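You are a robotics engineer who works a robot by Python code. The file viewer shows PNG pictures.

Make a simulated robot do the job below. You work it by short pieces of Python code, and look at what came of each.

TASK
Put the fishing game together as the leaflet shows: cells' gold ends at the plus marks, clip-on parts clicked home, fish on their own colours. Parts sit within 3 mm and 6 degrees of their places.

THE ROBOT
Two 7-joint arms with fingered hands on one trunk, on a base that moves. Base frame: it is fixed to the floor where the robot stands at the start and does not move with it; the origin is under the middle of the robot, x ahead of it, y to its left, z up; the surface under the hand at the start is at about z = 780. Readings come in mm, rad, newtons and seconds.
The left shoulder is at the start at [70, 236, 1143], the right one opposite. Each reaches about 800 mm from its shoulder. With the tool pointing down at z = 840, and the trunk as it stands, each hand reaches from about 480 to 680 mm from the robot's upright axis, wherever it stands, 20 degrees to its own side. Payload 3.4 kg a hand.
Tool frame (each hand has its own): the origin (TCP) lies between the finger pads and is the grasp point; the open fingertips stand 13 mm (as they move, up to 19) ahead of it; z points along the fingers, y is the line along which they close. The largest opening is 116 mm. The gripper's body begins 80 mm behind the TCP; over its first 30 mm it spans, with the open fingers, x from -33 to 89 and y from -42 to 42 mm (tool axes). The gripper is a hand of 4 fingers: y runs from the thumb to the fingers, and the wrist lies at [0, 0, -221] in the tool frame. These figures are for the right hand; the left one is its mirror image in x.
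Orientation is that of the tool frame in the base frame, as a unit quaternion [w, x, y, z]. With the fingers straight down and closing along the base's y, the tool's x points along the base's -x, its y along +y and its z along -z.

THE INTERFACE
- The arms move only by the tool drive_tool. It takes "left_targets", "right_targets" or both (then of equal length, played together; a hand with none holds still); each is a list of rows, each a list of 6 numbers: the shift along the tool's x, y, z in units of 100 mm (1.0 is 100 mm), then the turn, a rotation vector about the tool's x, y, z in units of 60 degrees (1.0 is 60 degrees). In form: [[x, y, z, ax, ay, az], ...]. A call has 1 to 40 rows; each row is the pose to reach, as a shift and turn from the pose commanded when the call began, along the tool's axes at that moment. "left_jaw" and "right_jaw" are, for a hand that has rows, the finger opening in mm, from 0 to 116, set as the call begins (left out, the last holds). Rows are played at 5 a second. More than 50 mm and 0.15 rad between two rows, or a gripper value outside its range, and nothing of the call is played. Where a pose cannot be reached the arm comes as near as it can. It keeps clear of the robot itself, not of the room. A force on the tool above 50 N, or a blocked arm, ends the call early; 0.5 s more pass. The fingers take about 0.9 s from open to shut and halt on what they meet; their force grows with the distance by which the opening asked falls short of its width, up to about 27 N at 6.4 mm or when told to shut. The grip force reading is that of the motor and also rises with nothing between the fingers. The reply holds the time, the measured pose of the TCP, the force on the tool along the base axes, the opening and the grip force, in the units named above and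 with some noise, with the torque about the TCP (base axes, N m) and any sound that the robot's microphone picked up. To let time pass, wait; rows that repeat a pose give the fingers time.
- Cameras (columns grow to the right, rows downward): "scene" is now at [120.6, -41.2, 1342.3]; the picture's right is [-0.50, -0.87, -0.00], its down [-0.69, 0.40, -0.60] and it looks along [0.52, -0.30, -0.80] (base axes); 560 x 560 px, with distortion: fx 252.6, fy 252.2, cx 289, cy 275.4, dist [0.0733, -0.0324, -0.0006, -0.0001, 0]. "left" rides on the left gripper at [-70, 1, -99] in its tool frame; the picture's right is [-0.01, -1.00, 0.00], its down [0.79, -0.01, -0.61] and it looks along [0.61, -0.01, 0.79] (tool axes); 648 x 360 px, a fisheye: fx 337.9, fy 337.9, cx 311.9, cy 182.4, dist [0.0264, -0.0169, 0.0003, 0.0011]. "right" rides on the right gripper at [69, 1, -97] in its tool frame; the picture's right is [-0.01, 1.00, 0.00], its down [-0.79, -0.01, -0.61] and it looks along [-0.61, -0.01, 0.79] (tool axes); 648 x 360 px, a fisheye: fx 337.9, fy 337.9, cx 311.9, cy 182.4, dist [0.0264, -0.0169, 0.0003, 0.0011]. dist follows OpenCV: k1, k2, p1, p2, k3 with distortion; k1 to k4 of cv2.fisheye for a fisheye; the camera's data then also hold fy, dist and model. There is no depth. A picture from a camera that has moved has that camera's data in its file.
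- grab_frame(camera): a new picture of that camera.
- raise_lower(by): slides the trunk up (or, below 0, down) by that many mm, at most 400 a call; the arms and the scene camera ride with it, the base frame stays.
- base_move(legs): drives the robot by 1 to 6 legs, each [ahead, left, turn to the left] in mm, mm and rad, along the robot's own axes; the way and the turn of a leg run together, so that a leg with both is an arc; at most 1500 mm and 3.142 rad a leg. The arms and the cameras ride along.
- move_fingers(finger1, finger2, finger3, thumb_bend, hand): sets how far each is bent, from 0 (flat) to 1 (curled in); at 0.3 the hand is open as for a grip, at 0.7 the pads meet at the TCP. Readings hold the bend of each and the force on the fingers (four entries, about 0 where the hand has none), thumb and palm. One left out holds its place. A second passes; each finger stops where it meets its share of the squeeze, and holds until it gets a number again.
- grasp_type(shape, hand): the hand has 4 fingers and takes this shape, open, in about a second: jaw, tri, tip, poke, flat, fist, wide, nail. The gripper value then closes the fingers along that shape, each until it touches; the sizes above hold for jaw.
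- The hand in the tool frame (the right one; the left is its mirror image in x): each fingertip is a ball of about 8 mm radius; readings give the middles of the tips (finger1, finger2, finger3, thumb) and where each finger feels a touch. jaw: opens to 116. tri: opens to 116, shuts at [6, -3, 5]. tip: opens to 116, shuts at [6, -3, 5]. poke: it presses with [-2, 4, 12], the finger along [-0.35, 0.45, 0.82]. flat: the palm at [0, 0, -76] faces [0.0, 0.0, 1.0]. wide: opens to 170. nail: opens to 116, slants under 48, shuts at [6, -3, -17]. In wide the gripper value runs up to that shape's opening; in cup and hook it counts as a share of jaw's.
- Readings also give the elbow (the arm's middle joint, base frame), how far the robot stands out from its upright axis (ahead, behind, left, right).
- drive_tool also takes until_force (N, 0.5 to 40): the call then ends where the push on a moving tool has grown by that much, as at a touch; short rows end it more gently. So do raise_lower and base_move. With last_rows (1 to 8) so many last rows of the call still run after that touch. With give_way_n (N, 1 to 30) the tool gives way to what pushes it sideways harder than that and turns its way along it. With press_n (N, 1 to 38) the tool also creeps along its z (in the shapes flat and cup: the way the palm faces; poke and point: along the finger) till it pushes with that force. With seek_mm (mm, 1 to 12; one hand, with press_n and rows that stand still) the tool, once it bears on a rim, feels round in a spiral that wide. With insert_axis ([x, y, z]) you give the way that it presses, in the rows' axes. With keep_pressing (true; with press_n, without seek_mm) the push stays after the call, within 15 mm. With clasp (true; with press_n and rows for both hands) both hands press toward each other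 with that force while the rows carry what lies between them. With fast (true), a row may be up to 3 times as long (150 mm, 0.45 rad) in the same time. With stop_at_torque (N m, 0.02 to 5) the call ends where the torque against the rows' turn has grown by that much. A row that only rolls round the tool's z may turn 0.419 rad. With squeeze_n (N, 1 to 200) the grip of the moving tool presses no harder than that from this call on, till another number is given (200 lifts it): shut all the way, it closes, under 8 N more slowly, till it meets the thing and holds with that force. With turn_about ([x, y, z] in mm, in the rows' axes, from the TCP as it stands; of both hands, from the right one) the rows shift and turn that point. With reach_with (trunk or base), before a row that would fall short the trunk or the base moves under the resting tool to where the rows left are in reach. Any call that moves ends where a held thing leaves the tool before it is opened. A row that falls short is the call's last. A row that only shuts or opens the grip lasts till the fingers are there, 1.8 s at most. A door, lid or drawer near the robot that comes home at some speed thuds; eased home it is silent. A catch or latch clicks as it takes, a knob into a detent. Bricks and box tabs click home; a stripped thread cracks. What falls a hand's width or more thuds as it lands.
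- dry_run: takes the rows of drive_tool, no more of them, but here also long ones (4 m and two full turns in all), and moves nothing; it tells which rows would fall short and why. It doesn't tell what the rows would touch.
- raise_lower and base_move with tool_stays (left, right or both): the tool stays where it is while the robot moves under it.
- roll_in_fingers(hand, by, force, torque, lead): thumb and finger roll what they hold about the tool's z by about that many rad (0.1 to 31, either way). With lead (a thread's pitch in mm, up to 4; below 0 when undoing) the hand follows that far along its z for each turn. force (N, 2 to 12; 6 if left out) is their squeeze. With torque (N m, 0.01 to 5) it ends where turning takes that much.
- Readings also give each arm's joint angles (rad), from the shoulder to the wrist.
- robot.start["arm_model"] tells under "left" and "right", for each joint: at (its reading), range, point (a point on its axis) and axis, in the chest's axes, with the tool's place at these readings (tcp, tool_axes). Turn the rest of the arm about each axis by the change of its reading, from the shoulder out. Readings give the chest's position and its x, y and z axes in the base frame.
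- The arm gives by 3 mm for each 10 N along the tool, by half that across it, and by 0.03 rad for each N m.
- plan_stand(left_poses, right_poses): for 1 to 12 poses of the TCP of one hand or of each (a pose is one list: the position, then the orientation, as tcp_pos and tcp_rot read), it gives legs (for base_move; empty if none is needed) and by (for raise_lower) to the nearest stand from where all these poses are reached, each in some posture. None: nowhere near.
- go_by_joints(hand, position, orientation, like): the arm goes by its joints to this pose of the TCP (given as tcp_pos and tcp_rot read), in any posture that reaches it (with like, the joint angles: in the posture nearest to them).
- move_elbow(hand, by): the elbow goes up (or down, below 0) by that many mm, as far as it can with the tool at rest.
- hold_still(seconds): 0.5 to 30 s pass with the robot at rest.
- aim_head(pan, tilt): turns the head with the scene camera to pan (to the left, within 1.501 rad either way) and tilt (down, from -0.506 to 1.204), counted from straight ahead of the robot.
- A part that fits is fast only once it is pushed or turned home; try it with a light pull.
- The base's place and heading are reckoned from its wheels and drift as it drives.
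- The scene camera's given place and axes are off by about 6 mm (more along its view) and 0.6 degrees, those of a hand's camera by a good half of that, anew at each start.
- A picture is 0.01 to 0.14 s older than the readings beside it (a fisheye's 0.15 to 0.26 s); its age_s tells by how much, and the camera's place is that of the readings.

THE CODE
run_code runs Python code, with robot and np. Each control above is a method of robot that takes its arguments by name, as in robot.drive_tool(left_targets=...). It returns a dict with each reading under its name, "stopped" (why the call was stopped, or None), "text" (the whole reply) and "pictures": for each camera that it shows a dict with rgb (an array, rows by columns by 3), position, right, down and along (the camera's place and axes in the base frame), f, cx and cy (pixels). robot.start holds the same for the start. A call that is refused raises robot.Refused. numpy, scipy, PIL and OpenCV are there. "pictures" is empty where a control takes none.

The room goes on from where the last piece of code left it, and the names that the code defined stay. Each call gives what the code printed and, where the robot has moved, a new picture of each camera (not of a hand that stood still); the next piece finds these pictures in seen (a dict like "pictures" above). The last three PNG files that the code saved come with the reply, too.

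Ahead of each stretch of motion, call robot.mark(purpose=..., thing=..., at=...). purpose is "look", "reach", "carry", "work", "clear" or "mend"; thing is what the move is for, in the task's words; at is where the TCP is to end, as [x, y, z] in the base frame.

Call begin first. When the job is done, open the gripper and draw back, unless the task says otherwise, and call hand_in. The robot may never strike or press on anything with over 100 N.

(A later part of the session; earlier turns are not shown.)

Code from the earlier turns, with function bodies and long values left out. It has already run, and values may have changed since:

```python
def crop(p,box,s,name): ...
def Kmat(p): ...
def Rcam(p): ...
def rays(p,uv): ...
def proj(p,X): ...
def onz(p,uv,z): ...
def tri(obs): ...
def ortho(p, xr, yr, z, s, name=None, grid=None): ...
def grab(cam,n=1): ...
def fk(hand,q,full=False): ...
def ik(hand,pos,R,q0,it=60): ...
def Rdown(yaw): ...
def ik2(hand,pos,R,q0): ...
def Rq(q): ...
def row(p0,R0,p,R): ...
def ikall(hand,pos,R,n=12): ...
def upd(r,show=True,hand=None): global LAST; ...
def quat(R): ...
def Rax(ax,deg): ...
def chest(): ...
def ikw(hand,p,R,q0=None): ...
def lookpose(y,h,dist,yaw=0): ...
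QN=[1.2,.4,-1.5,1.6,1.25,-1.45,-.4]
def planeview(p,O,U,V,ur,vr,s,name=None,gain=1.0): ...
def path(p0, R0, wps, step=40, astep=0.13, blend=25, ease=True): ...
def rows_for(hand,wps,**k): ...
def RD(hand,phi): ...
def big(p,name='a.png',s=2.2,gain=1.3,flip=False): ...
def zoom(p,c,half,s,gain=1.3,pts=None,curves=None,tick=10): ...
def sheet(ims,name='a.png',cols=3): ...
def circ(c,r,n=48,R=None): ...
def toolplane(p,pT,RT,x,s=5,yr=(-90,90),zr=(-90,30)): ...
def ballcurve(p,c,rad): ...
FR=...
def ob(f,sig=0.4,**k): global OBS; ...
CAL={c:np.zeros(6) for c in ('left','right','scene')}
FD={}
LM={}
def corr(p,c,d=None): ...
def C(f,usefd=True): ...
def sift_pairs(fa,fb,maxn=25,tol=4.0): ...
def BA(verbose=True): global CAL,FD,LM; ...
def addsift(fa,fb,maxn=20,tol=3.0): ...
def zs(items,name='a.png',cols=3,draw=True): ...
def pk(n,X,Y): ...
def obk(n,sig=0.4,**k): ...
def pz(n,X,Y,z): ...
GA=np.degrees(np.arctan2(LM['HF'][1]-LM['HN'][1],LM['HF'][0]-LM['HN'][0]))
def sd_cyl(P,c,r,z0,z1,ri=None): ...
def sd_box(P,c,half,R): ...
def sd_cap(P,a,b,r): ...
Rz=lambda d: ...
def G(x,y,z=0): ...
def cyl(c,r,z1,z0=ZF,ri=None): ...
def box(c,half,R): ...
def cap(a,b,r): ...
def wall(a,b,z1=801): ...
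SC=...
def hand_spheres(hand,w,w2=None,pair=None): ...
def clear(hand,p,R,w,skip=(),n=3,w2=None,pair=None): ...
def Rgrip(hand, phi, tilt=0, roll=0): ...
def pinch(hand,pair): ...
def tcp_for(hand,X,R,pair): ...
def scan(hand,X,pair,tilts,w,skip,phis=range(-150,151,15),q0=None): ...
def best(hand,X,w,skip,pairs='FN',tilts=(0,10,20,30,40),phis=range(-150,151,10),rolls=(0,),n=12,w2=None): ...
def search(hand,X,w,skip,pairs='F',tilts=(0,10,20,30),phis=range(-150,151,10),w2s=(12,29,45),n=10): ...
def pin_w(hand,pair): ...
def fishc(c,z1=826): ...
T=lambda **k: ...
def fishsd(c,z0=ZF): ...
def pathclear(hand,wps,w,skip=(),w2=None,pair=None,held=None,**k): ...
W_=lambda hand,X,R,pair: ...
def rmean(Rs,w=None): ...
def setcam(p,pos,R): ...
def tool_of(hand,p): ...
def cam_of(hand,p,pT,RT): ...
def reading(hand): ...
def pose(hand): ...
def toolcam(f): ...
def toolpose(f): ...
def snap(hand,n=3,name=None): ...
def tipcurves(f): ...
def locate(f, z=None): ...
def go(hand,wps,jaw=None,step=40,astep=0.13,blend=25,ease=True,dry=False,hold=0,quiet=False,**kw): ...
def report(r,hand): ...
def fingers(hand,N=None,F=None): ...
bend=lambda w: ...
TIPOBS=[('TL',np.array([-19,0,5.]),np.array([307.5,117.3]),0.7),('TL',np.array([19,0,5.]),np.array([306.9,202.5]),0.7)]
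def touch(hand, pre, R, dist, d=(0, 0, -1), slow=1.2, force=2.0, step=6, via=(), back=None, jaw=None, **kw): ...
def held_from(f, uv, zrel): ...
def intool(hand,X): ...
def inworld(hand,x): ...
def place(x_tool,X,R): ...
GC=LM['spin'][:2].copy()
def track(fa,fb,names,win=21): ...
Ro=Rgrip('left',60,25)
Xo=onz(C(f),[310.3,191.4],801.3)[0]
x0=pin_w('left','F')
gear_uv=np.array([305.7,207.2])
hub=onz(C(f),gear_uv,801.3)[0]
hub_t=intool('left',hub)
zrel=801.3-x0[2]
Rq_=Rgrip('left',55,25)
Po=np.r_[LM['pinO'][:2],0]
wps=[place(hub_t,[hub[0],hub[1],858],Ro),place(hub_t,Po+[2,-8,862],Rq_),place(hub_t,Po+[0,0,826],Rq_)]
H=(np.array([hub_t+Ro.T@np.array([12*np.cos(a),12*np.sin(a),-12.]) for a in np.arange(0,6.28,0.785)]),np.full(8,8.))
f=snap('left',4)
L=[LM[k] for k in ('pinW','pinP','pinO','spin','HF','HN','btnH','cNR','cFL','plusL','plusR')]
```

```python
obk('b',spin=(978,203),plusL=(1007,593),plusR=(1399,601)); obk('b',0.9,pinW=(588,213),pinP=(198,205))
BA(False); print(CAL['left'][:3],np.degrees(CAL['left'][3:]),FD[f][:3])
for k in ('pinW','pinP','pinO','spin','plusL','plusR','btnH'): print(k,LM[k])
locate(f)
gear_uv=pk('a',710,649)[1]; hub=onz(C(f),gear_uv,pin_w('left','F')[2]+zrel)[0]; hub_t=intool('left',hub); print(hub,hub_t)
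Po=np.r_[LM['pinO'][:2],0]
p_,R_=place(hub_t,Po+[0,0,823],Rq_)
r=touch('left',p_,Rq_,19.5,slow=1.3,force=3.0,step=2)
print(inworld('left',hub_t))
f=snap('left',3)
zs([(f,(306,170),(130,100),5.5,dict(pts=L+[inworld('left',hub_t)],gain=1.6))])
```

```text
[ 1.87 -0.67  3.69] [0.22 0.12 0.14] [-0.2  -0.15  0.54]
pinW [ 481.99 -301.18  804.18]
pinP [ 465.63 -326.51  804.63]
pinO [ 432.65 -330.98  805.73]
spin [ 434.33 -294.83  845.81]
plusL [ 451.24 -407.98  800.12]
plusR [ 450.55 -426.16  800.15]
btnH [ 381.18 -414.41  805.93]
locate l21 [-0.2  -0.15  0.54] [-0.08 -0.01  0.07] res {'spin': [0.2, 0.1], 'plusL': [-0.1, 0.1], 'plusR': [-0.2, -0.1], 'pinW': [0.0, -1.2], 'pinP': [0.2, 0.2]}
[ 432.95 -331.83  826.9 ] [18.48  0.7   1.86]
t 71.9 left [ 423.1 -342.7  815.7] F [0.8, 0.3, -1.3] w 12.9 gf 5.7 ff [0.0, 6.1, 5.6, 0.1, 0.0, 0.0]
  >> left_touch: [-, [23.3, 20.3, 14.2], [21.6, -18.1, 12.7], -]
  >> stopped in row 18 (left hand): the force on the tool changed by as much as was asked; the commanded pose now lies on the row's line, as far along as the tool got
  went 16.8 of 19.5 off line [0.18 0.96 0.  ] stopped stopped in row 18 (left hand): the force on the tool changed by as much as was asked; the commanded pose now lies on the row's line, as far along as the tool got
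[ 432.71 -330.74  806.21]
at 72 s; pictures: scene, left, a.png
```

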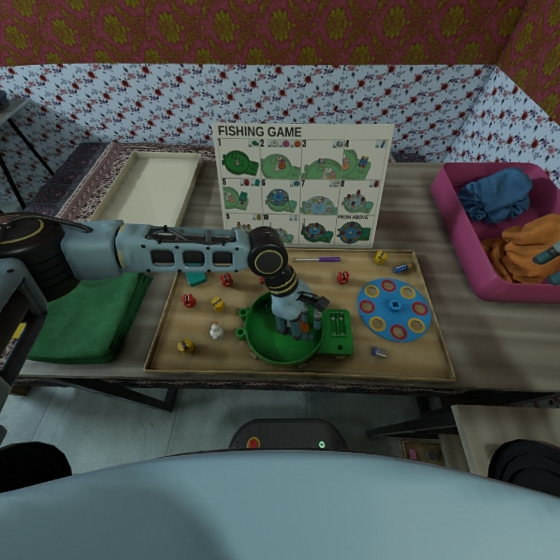

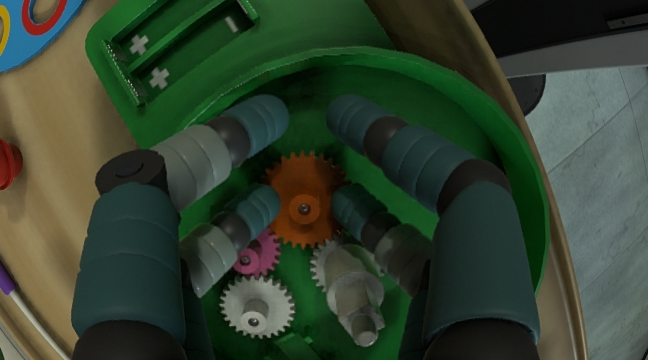

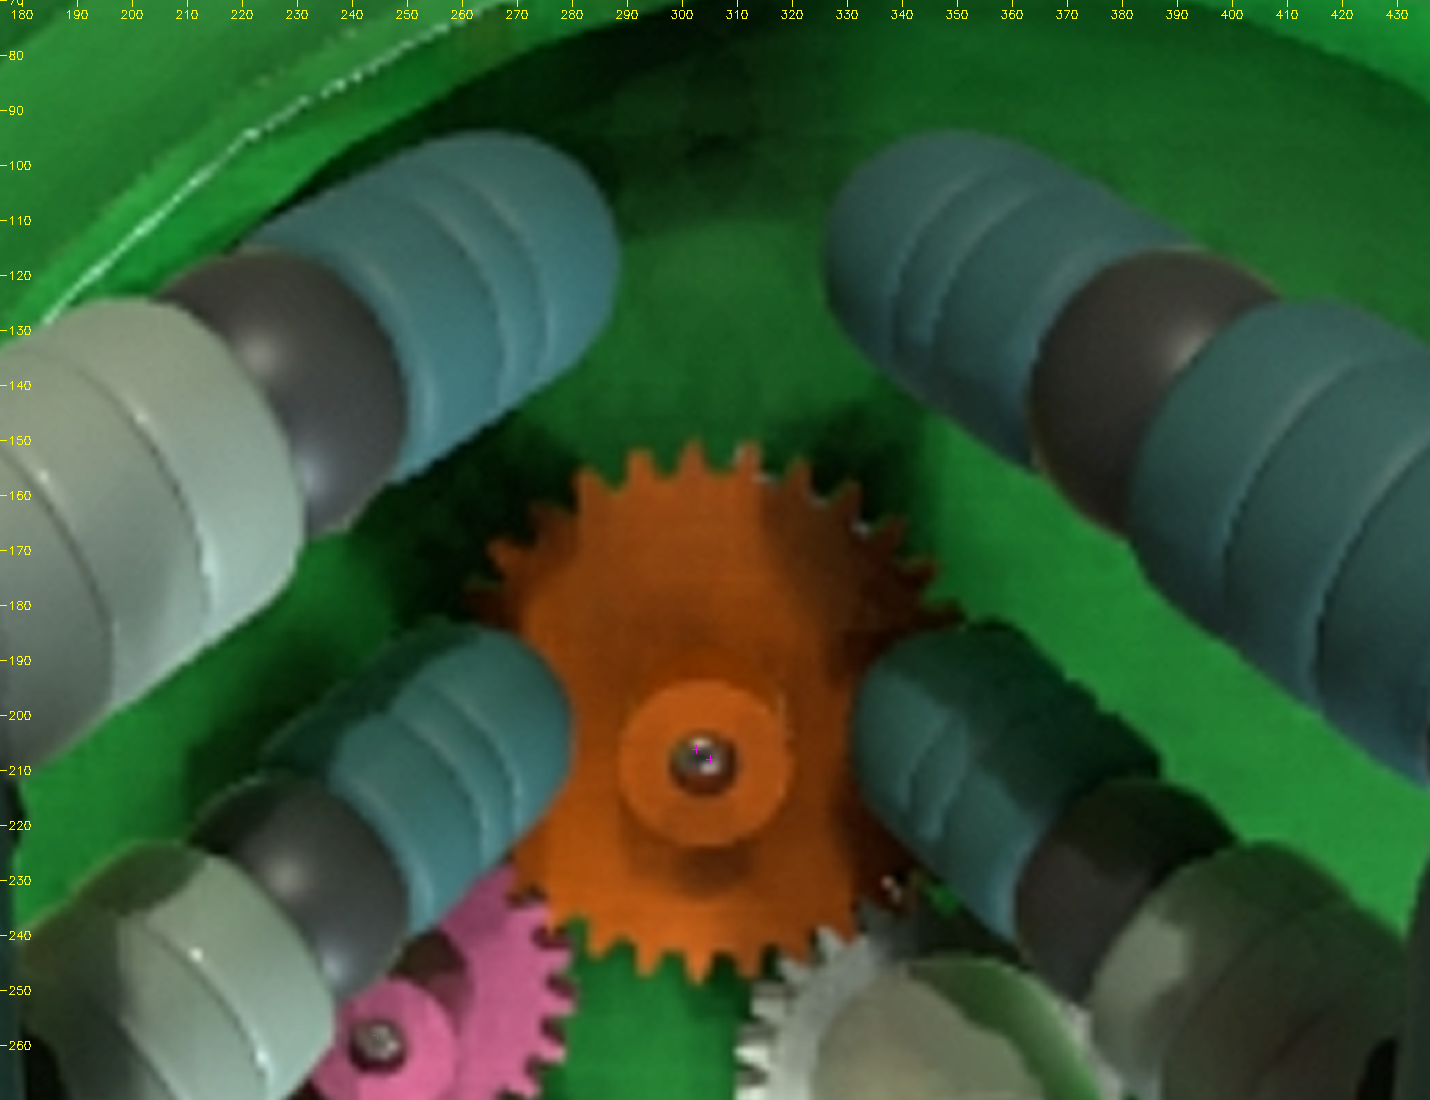

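```python
robot.mark(purpose='clear',thing='orange gear',at=[500,-70,900])
r=fingers('left',F=0.612)
CR=np.array([483.5,-264,793])
zs([(ff,CR,48,5.4,dict(gain=2.4)) for ff in ('l8','l10','l15','l17','l20','l21')],'a.png')
Mo=np.array([377,-501,794.])
zs([('l7',(15,62),27,10,dict(gain=1.6)),('l15',(50,308),27,10,dict(gain=1.6)),('l17',(42,327),27,10,dict(gain=1.6)),('L1',Mo,18,15,dict(gain=1.0)),('R1',Mo,18,15),('S3',Mo,13.5,20)],'b.png')
```

```text
t 72.7 left [ 423.  -342.6  816. ] F [0.5, 0.7, -0.8] w 12.9 gf 0.0 ff [0.1, 0.1, 0.0, 0.0, 0.1, 0.0]
  >> left_mean force: [0.23, -0.12, -0.11]
  >> right_mean force: [0.21, -0.19, -0.23]
  tips [[-19.0, 13.4, 4.9], [19.0, 21.8, 5.1], [18.2, -22.7, 4.3], [-18.7, -14.1, 5.2]] [0.66, 0.6, 0.6, 0.66]
at 73 s; pictures: scene, a.png, b.png
```

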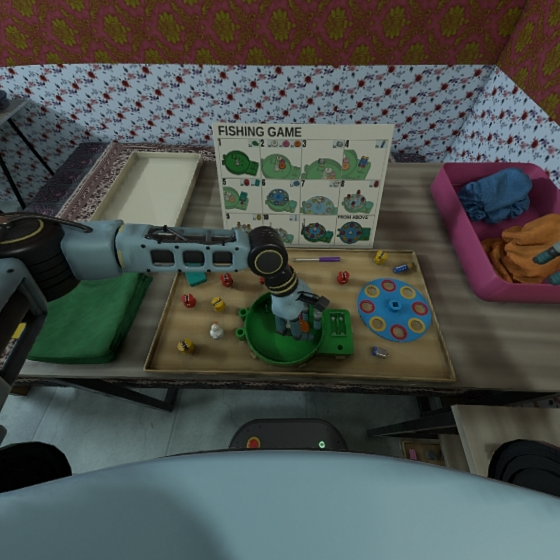

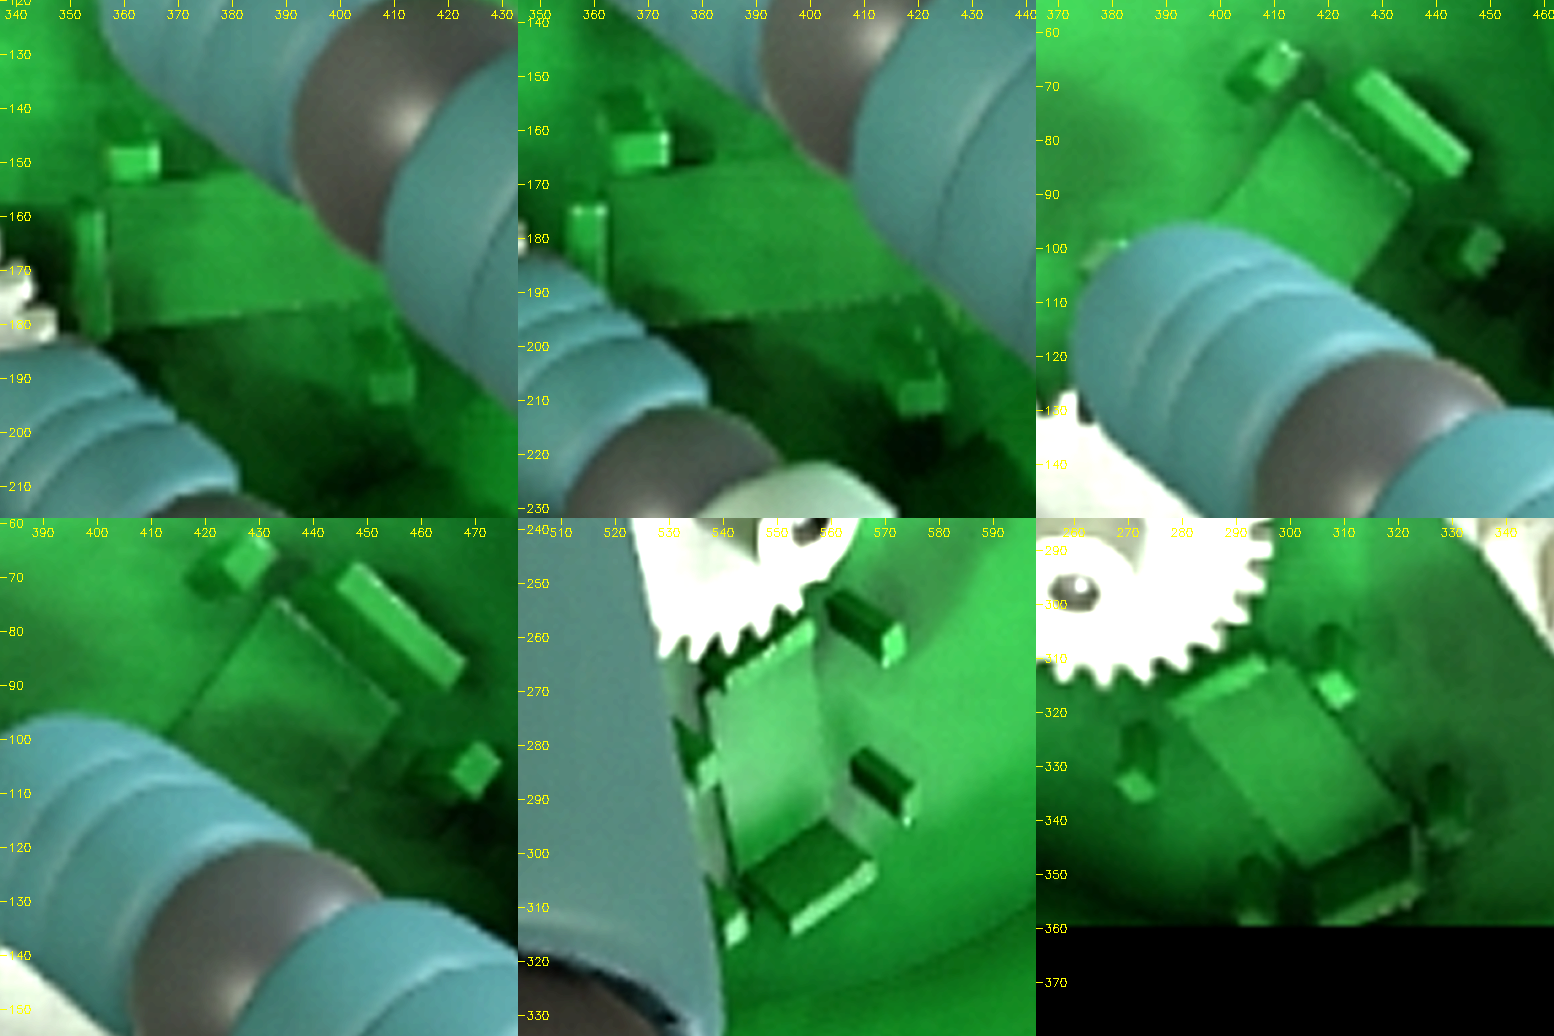

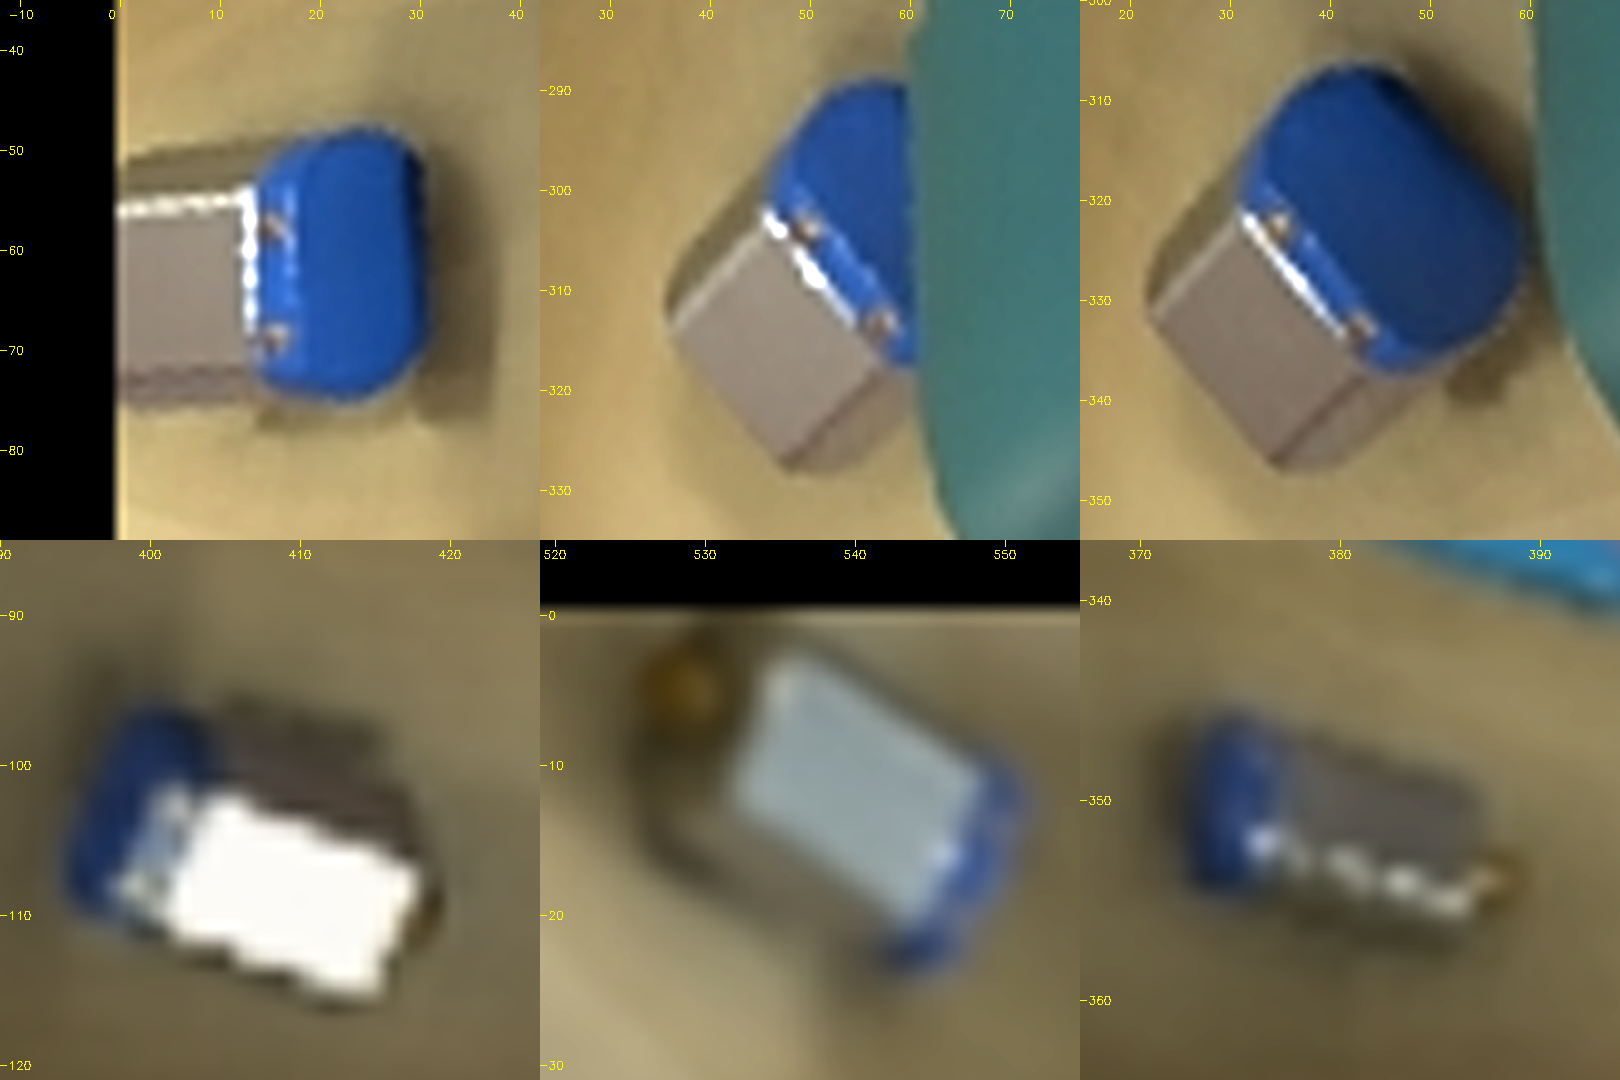

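```python
obk('a',0.5,cNR=[(134,164),(1336,691),(893,645)],cFL=[(392,386),(1481,247),(476,769),(736,929)],cNL=[(1277,62),(247,560),(908,808)],cFR=(1135,785),
    bwN=[(1363,80),(347,574),(871,869)],bwF=[(1460,166),(455,678),(796,924)],fwN=[(91,210),(1262,664)],fwF=[(95,335),(1175,706)],
    padBN=[(1307,103),(282,598)],padBF=[(1412,190),(398,712)])
ob('l17',0.5,spin=(275.6,87.6),pinO=(230.4,172.2))
obk('b',0.6,mt1=[(274,227),(806,229),(1280,226),(147,892)],mt2=[(274,340),(880,324),(1359,330),(172,808)])
BA(False)
def toG(X): return Rz(GA).T@(np.array(X)-np.r_[GC,0])
GC=LM['spin'][:2].copy(); GA=np.degrees(np.arctan2(LM['HF'][1]-LM['HN'][1],LM['HF'][0]-LM['HN'][0])); print(GC,GA,CAL['left'][:3])
for k in ('cNR','cFR','cNL','cFL','bwN','bwF','fwN','fwF','padBN','padBF','pinW','pinP','pinO','HF','HN','plusL','plusR','btnH'): print(k,LM[k],toG(LM[k]))
print(LM['mt1'],LM['mt2'])
for ff,uv in (('l15',[(765,222),(672,328),(783,458),(884,362)]),('l17',[(1240,215),(1152,316),(1272,458),(1366,368)]),('L1',[(215,795),(417,875),(375,997),(170,935)])):
    print(ff,np.array([pz('b',*u,800.6) for u in uv]).round(1).tolist())
```

```text
[ 434.27 -294.94] -2.118320177983708 [ 1.78 -0.74  3.62]
cNR [ 470.64 -274.46  798.72] [ 35.59  21.82 798.72]
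cFR [ 494.65 -275.92  798.89] [ 59.64  21.24 798.89]
cNL [ 471.41 -252.57  798.47] [ 35.55  43.72 798.47]
cFL [ 495.37 -253.58  798.6 ] [ 59.53  43.59 798.6 ]
bwN [ 478.05 -248.87  799.32] [ 42.05  47.66 799.32]
bwF [ 489.13 -249.73  800.25] [ 53.16  47.2  800.25]
fwN [ 476.99 -278.14  792.79] [ 42.08  18.37 792.79]
fwF [ 487.8  -279.26  794.  ] [ 52.92  17.65 794.  ]
padBN [ 475.22 -253.57  798.9 ] [ 39.4   42.85 798.9 ]
padBF [ 487.36 -254.15  799.01] [ 51.55  42.73 799.01]
pinW [ 481.94 -301.3   804.37] [ 47.88  -4.59 804.37]
pinP [ 465.56 -326.6   804.83] [ 32.44 -30.47 804.83]
pinO [ 432.66 -331.14  805.46] [ -0.26 -36.23 805.46]
HF [ 461.79 -198.95  812.69] [ 23.95  96.95 812.69]
HN [ 414.03 -197.18  812.85] [-23.83  96.95 812.85]
plusL [ 451.04 -408.    800.23] [  20.94 -112.36  800.23]
plusR [ 450.34 -426.17  800.26] [  20.91 -130.54  800.26]
btnH [ 381.05 -414.4   805.95] [ -48.77 -121.35  805.95]
[ 372.22 -489.04  800.59] [ 380.38 -490.07  802.1 ]
l15 [[368.6, -491.6, 800.6], [363.0, -509.7, 800.6], [374.6, -513.1, 800.6], [380.5, -495.1, 800.6]]
l17 [[369.0, -491.4, 800.6], [363.2, -509.9, 800.6], [375.0, -513.6, 800.6], [380.8, -495.4, 800.6]]
L1 [[381.4, -494.2, 800.6], [374.7, -513.6, 800.6], [362.7, -511.7, 800.6], [367.9, -492.0, 800.6]]
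at 73 s; pictures: none, as the robot has not moved
```

```python
SC.pop('pinO'); SC['hO']=cyl(LM['pinO'],6,805.5); SC['dO']=cyl(LM['pinO'],19,794)
for k,v in {'cFR':(59.55,21.5),'cNR':(35.55,21.5),'cNL':(35.55,43.6),'cFL':(59.55,43.6)}.items(): SC[k]=box(G(*v,793.5),[1.5,2.3,5.3],Rz(GA))
SC['cstop']=box(G(47.5,47.4,794),[6,1.5,5.8],Rz(GA))
x0=pin_w('left','F')
wps=[W_('left',x0+[0,-3,66],Rq_,'F'),([520,-70,905],Rgrip('left',10,10))]
print(pathclear('left',wps,28,w2=11,pair='F',blend=20,skip=('dW','dP','dO','pfloor','sgear')))
robot.mark(purpose='clear',thing='orange gear',at=[520,-70,905])
r=go('left',wps,blend=20,dry=True,hold=1)
fl=snap('left',4); print(fl); big(FR[fl][1],'b.png')
Mo=np.array([372.7,-500.1,800.5]); Rm=Rgrip('right',-18,22)
p_=tcp_for('right',Mo+[0,0,85],Rm,'F'); q=ikw('right',p_,Rm,QN); print(p_,q)
robot.mark(purpose='reach',thing='motor',at=tcp_for('right',Mo+[0,0,7.5],Rm,'F').tolist())
r=upd(robot.go_by_joints(hand='right',position=p_.tolist(),orientation=quat(Rm),like=q[0].tolist()),hand='right'); print(r['right_joint angles'])
r=upd(robot.grasp_type(shape='tip',hand='right'),hand='right')
f=snap('right',6); print(f); big(FR[f][1],'a.png',gain=1.5)
```

```text
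[(6.3, 'rim', 'tipN', [423.0, -343.0, 823.0]), (7.7, 'hO', 'tipF', [423.0, -343.0, 823.0]), (8.7, 'sp1', 'midF', [423.0, -343.0, 823.0]), (9.6, 'hP', 'tipF', [423.0, -343.0, 823.0])]
t 75.5 left [518.5 -70.5 905.9] F [0.2, 0.7, -0.7] w 12.9 gf 0.0 ff [0.1, 0.0, 0.1, 0.0, 0.0, 0.1]
  rows 12 err [-1.5 -0.5  0.9] [0.16 0.27 0.01] q [1.578, 0.941, -1.651, 1.784, 1.709, -1.592, -0.552]
l23
[ 357.73 -495.24  897.25] (array([ 1.32,  1.2 , -1.47,  2.28,  1.79, -1.6 , -0.19]), np.float64(2.1268859807002749e-13), np.float64(2.20929763436713e-16), np.float64(0.23223964599113112))
right pos [ 357.8 -496.6  897.7] q [-0.188, 0.154, 0.97, 0.029] F [-0.2, -0.7, -0.1] w 115.9 gf 0.1
[1.248, 1.199, -1.396, 2.297, 1.775, -1.618, -0.164]
right pos [ 357.7 -496.6  897.8] q [-0.188, 0.154, 0.97, 0.029] F [-0.1, -0.1, 0.5] w 115.9 gf 0.1
r24
at 80 s; pictures: scene, right, left, b.png, a.png
```

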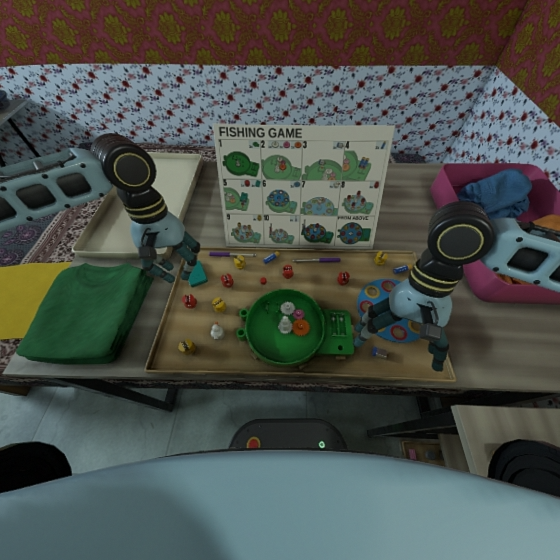

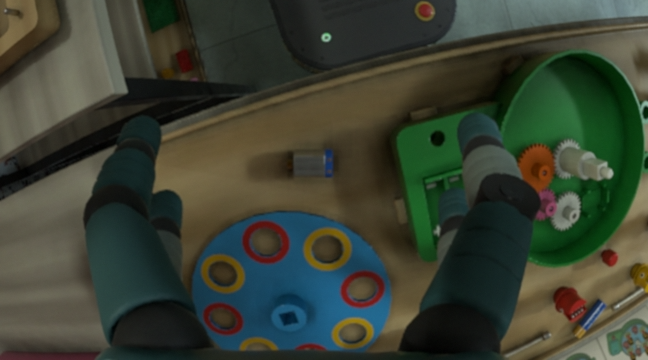

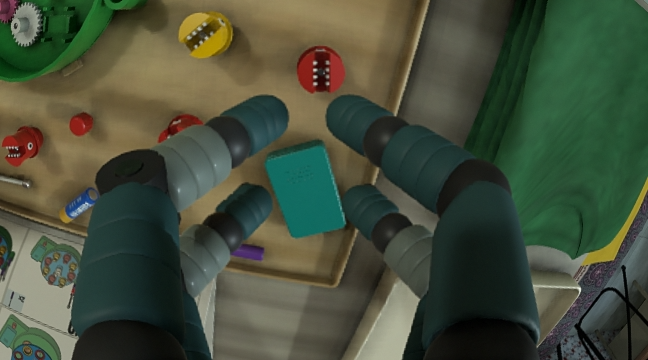

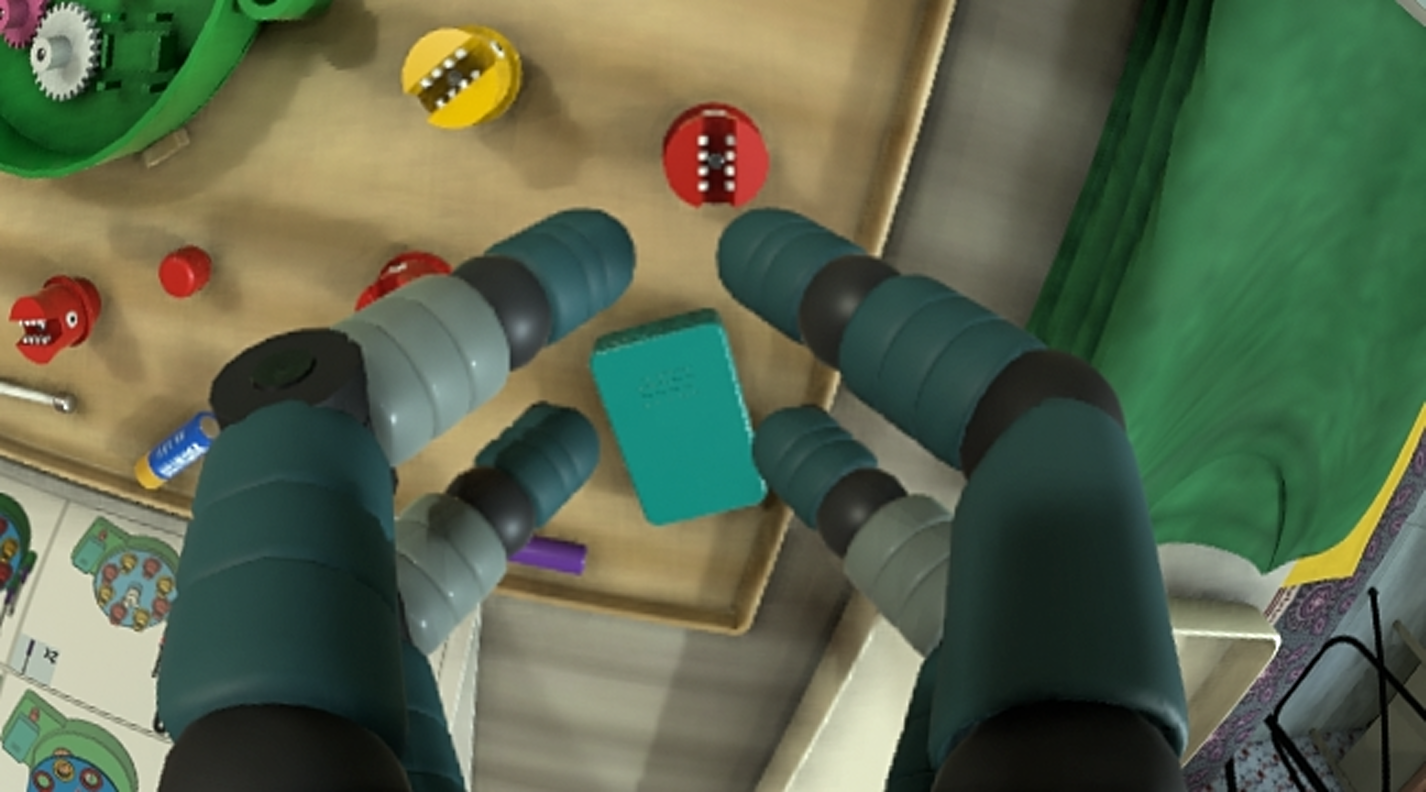

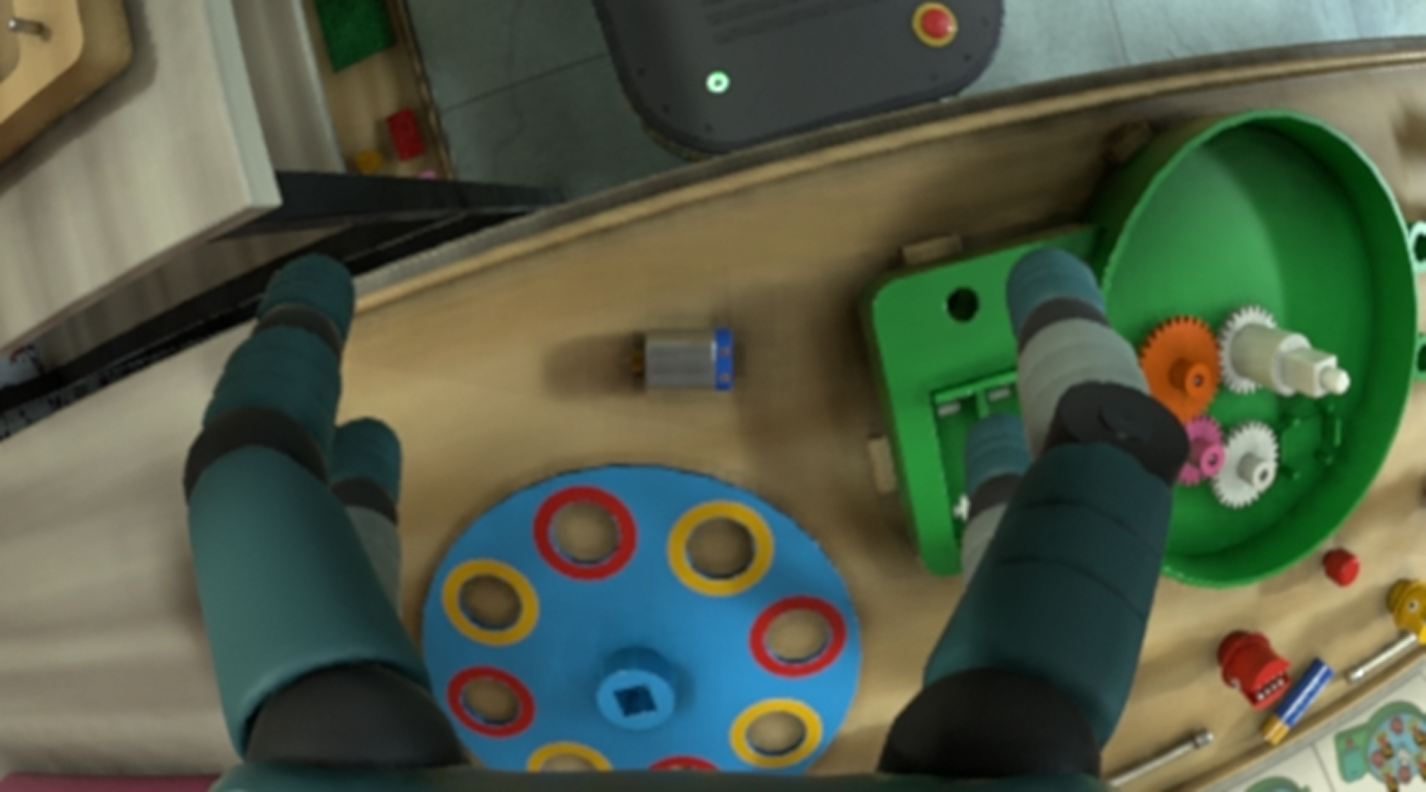

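```python
fa=f
Lall=[LM[k] for k in LM if not k.startswith('_')]
zs([(fa,(290,285),(110,70),4,dict(gain=1.6)),(fa,(525,180),(110,70),4,dict(gain=1.6))],'b.png',2)
r=go('right',[W_('right',Mo+[0,0,22],Rm,'F')],jaw=14,step=25,hold=2,squeeze_n=26)
f=snap('right',6); print(f,pin_w('right','F'),r['right_fingertips'])
zs([(f,(312,165),(100,80),6.5,dict(gain=1.8,curves=tipcurves(f)))],'a.png')
big(FR[f][1],'c.png',gain=1.5)
```

```text
t 82.2 right [ 358.8 -493.3  833.9] F [0.3, 0.0, -0.5] w 17.5 gf 0.6 ff [0.0, 0.0, 0.1, 0.0, 0.0, 0.0]
  >> left_mean force: [-0.2, -0.02, -0.15]
  >> right_mean force: [0.33, 0.2, -0.18]
  rows 6 err [ 1.07  1.94 -0.35] [-0.11 -0.04 -0.02] q [1.122, 1.155, -1.48, 2.225, 1.607, -1.503, -0.213]
r25 [ 374.19 -498.69  821.64] [[18.8, 16.7, 4.9], [-19.5, 17.5, 5.0], [-19.0, -17.5, 5.6], [19.1, -15.1, 4.1]]
at 82 s; pictures: scene, right, b.png, a.png, c.png
```

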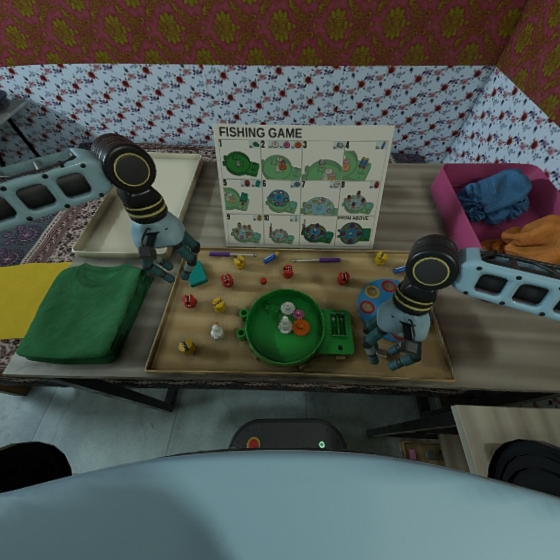

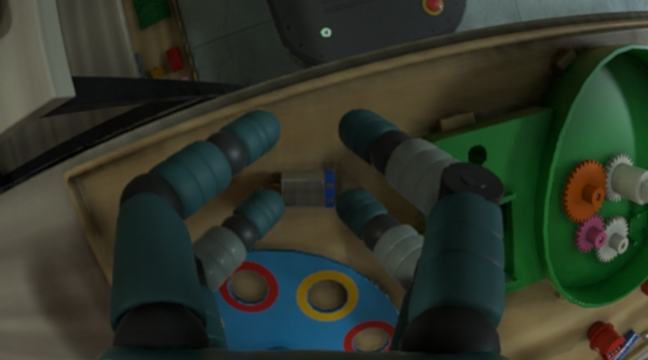

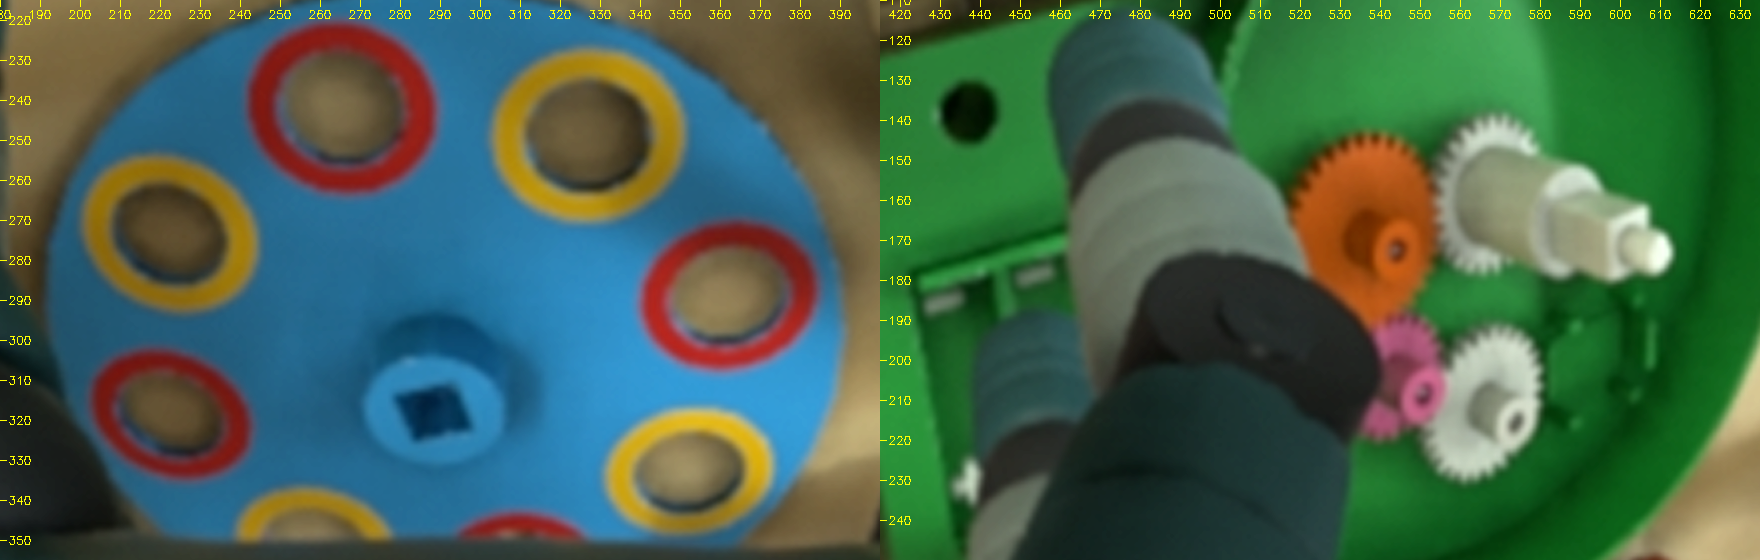

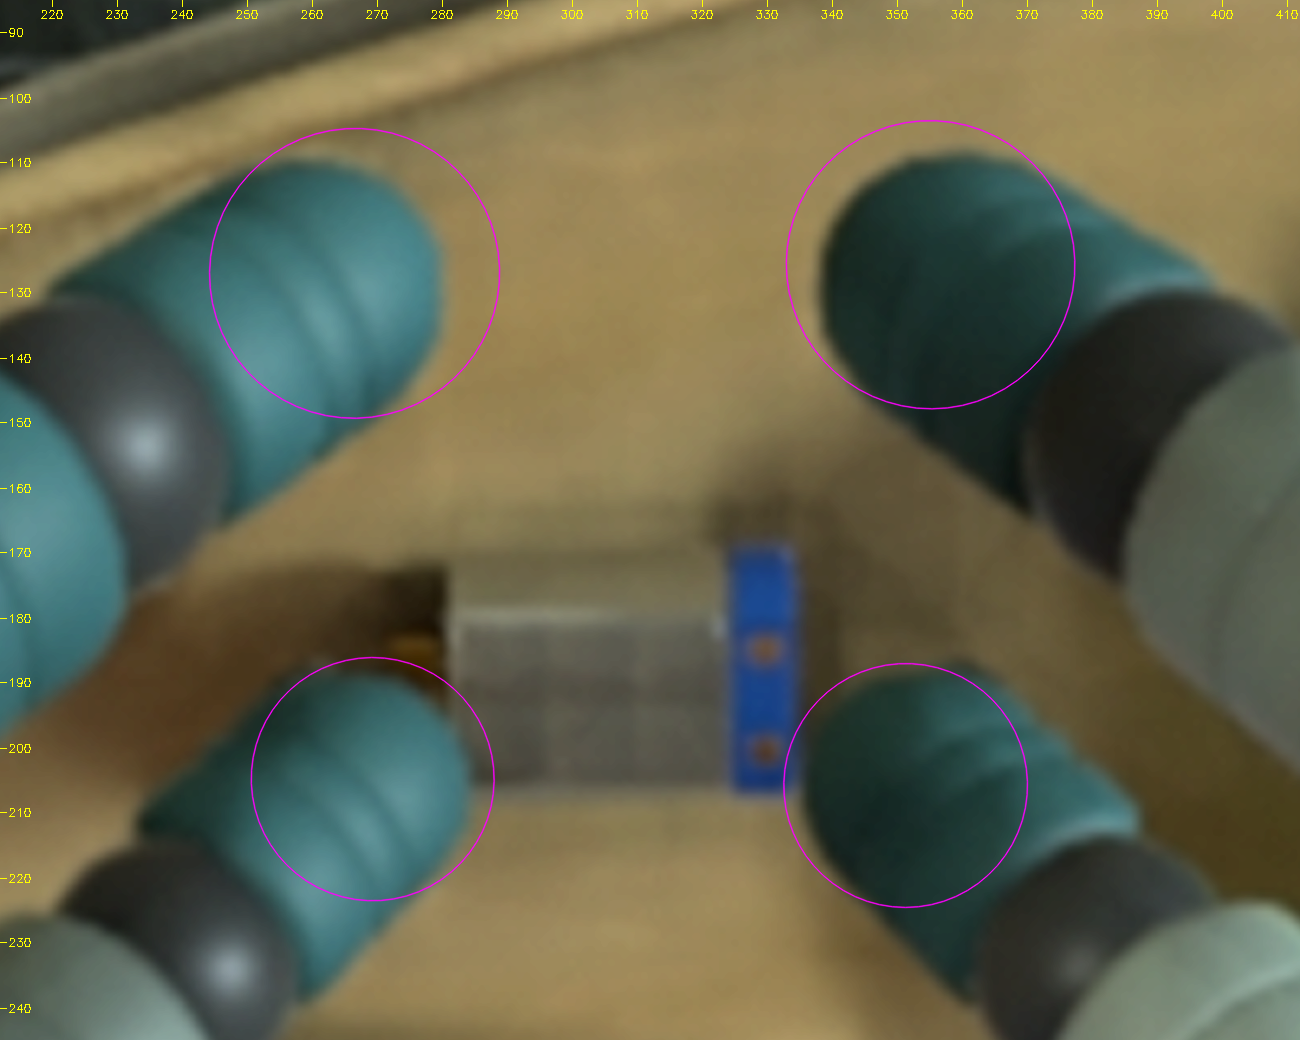

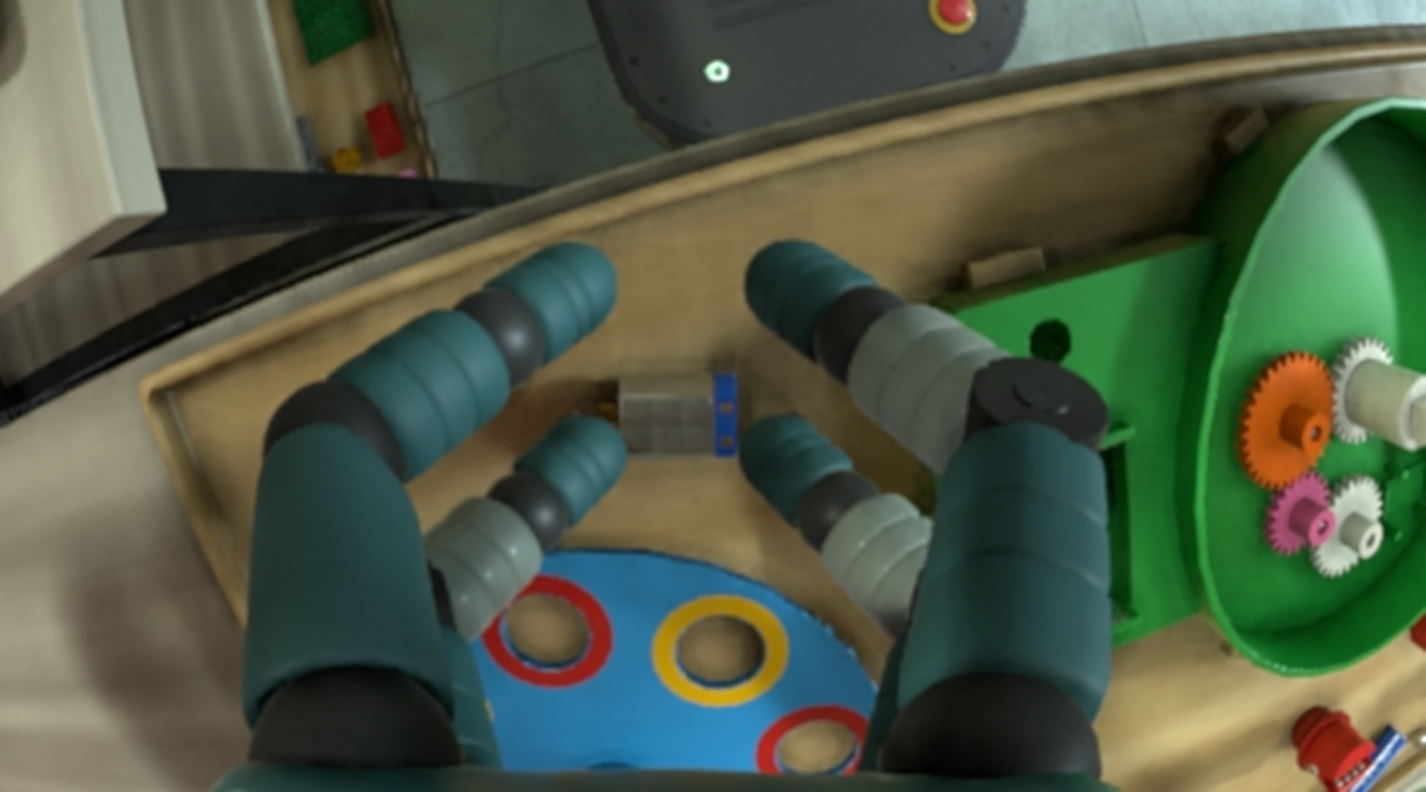

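```python
obk('b',dN=(342,108),dNL=(588,135),dL=(729,295),dFL=(689,470),dhub=(434,411),dNR=(169,232),dR=(171,414),btnH=(969,112),spin=(1661,251))
obk('b',0.8,pinO=(1396,249),pinP=(1423,391),pinW=(1515,422))
obk('a',0.5,mt1=(764,650),mt2=(765,751))
mcorn=[pk('a',*u)[1] for u in ((452,612),(797,612),(797,792),(462,790))]
FR['TR']=('right',cam_of('right',FR[f][1],np.zeros(3),np.eye(3)))
TIPOBS+=[('TR',np.array([19,0.2,4.8]),np.array([309.0,128.7]),0.7),('TR',np.array([-19,0,4.9]),np.array([310.0,205.6]),0.7)]
zs([(f,(290,300),(110,70),4,dict(gain=1.8)),(f,(560,200),(110,70),4,dict(gain=1.8))],'b.png',2)
```

```text
at 82 s; pictures: b.png
```

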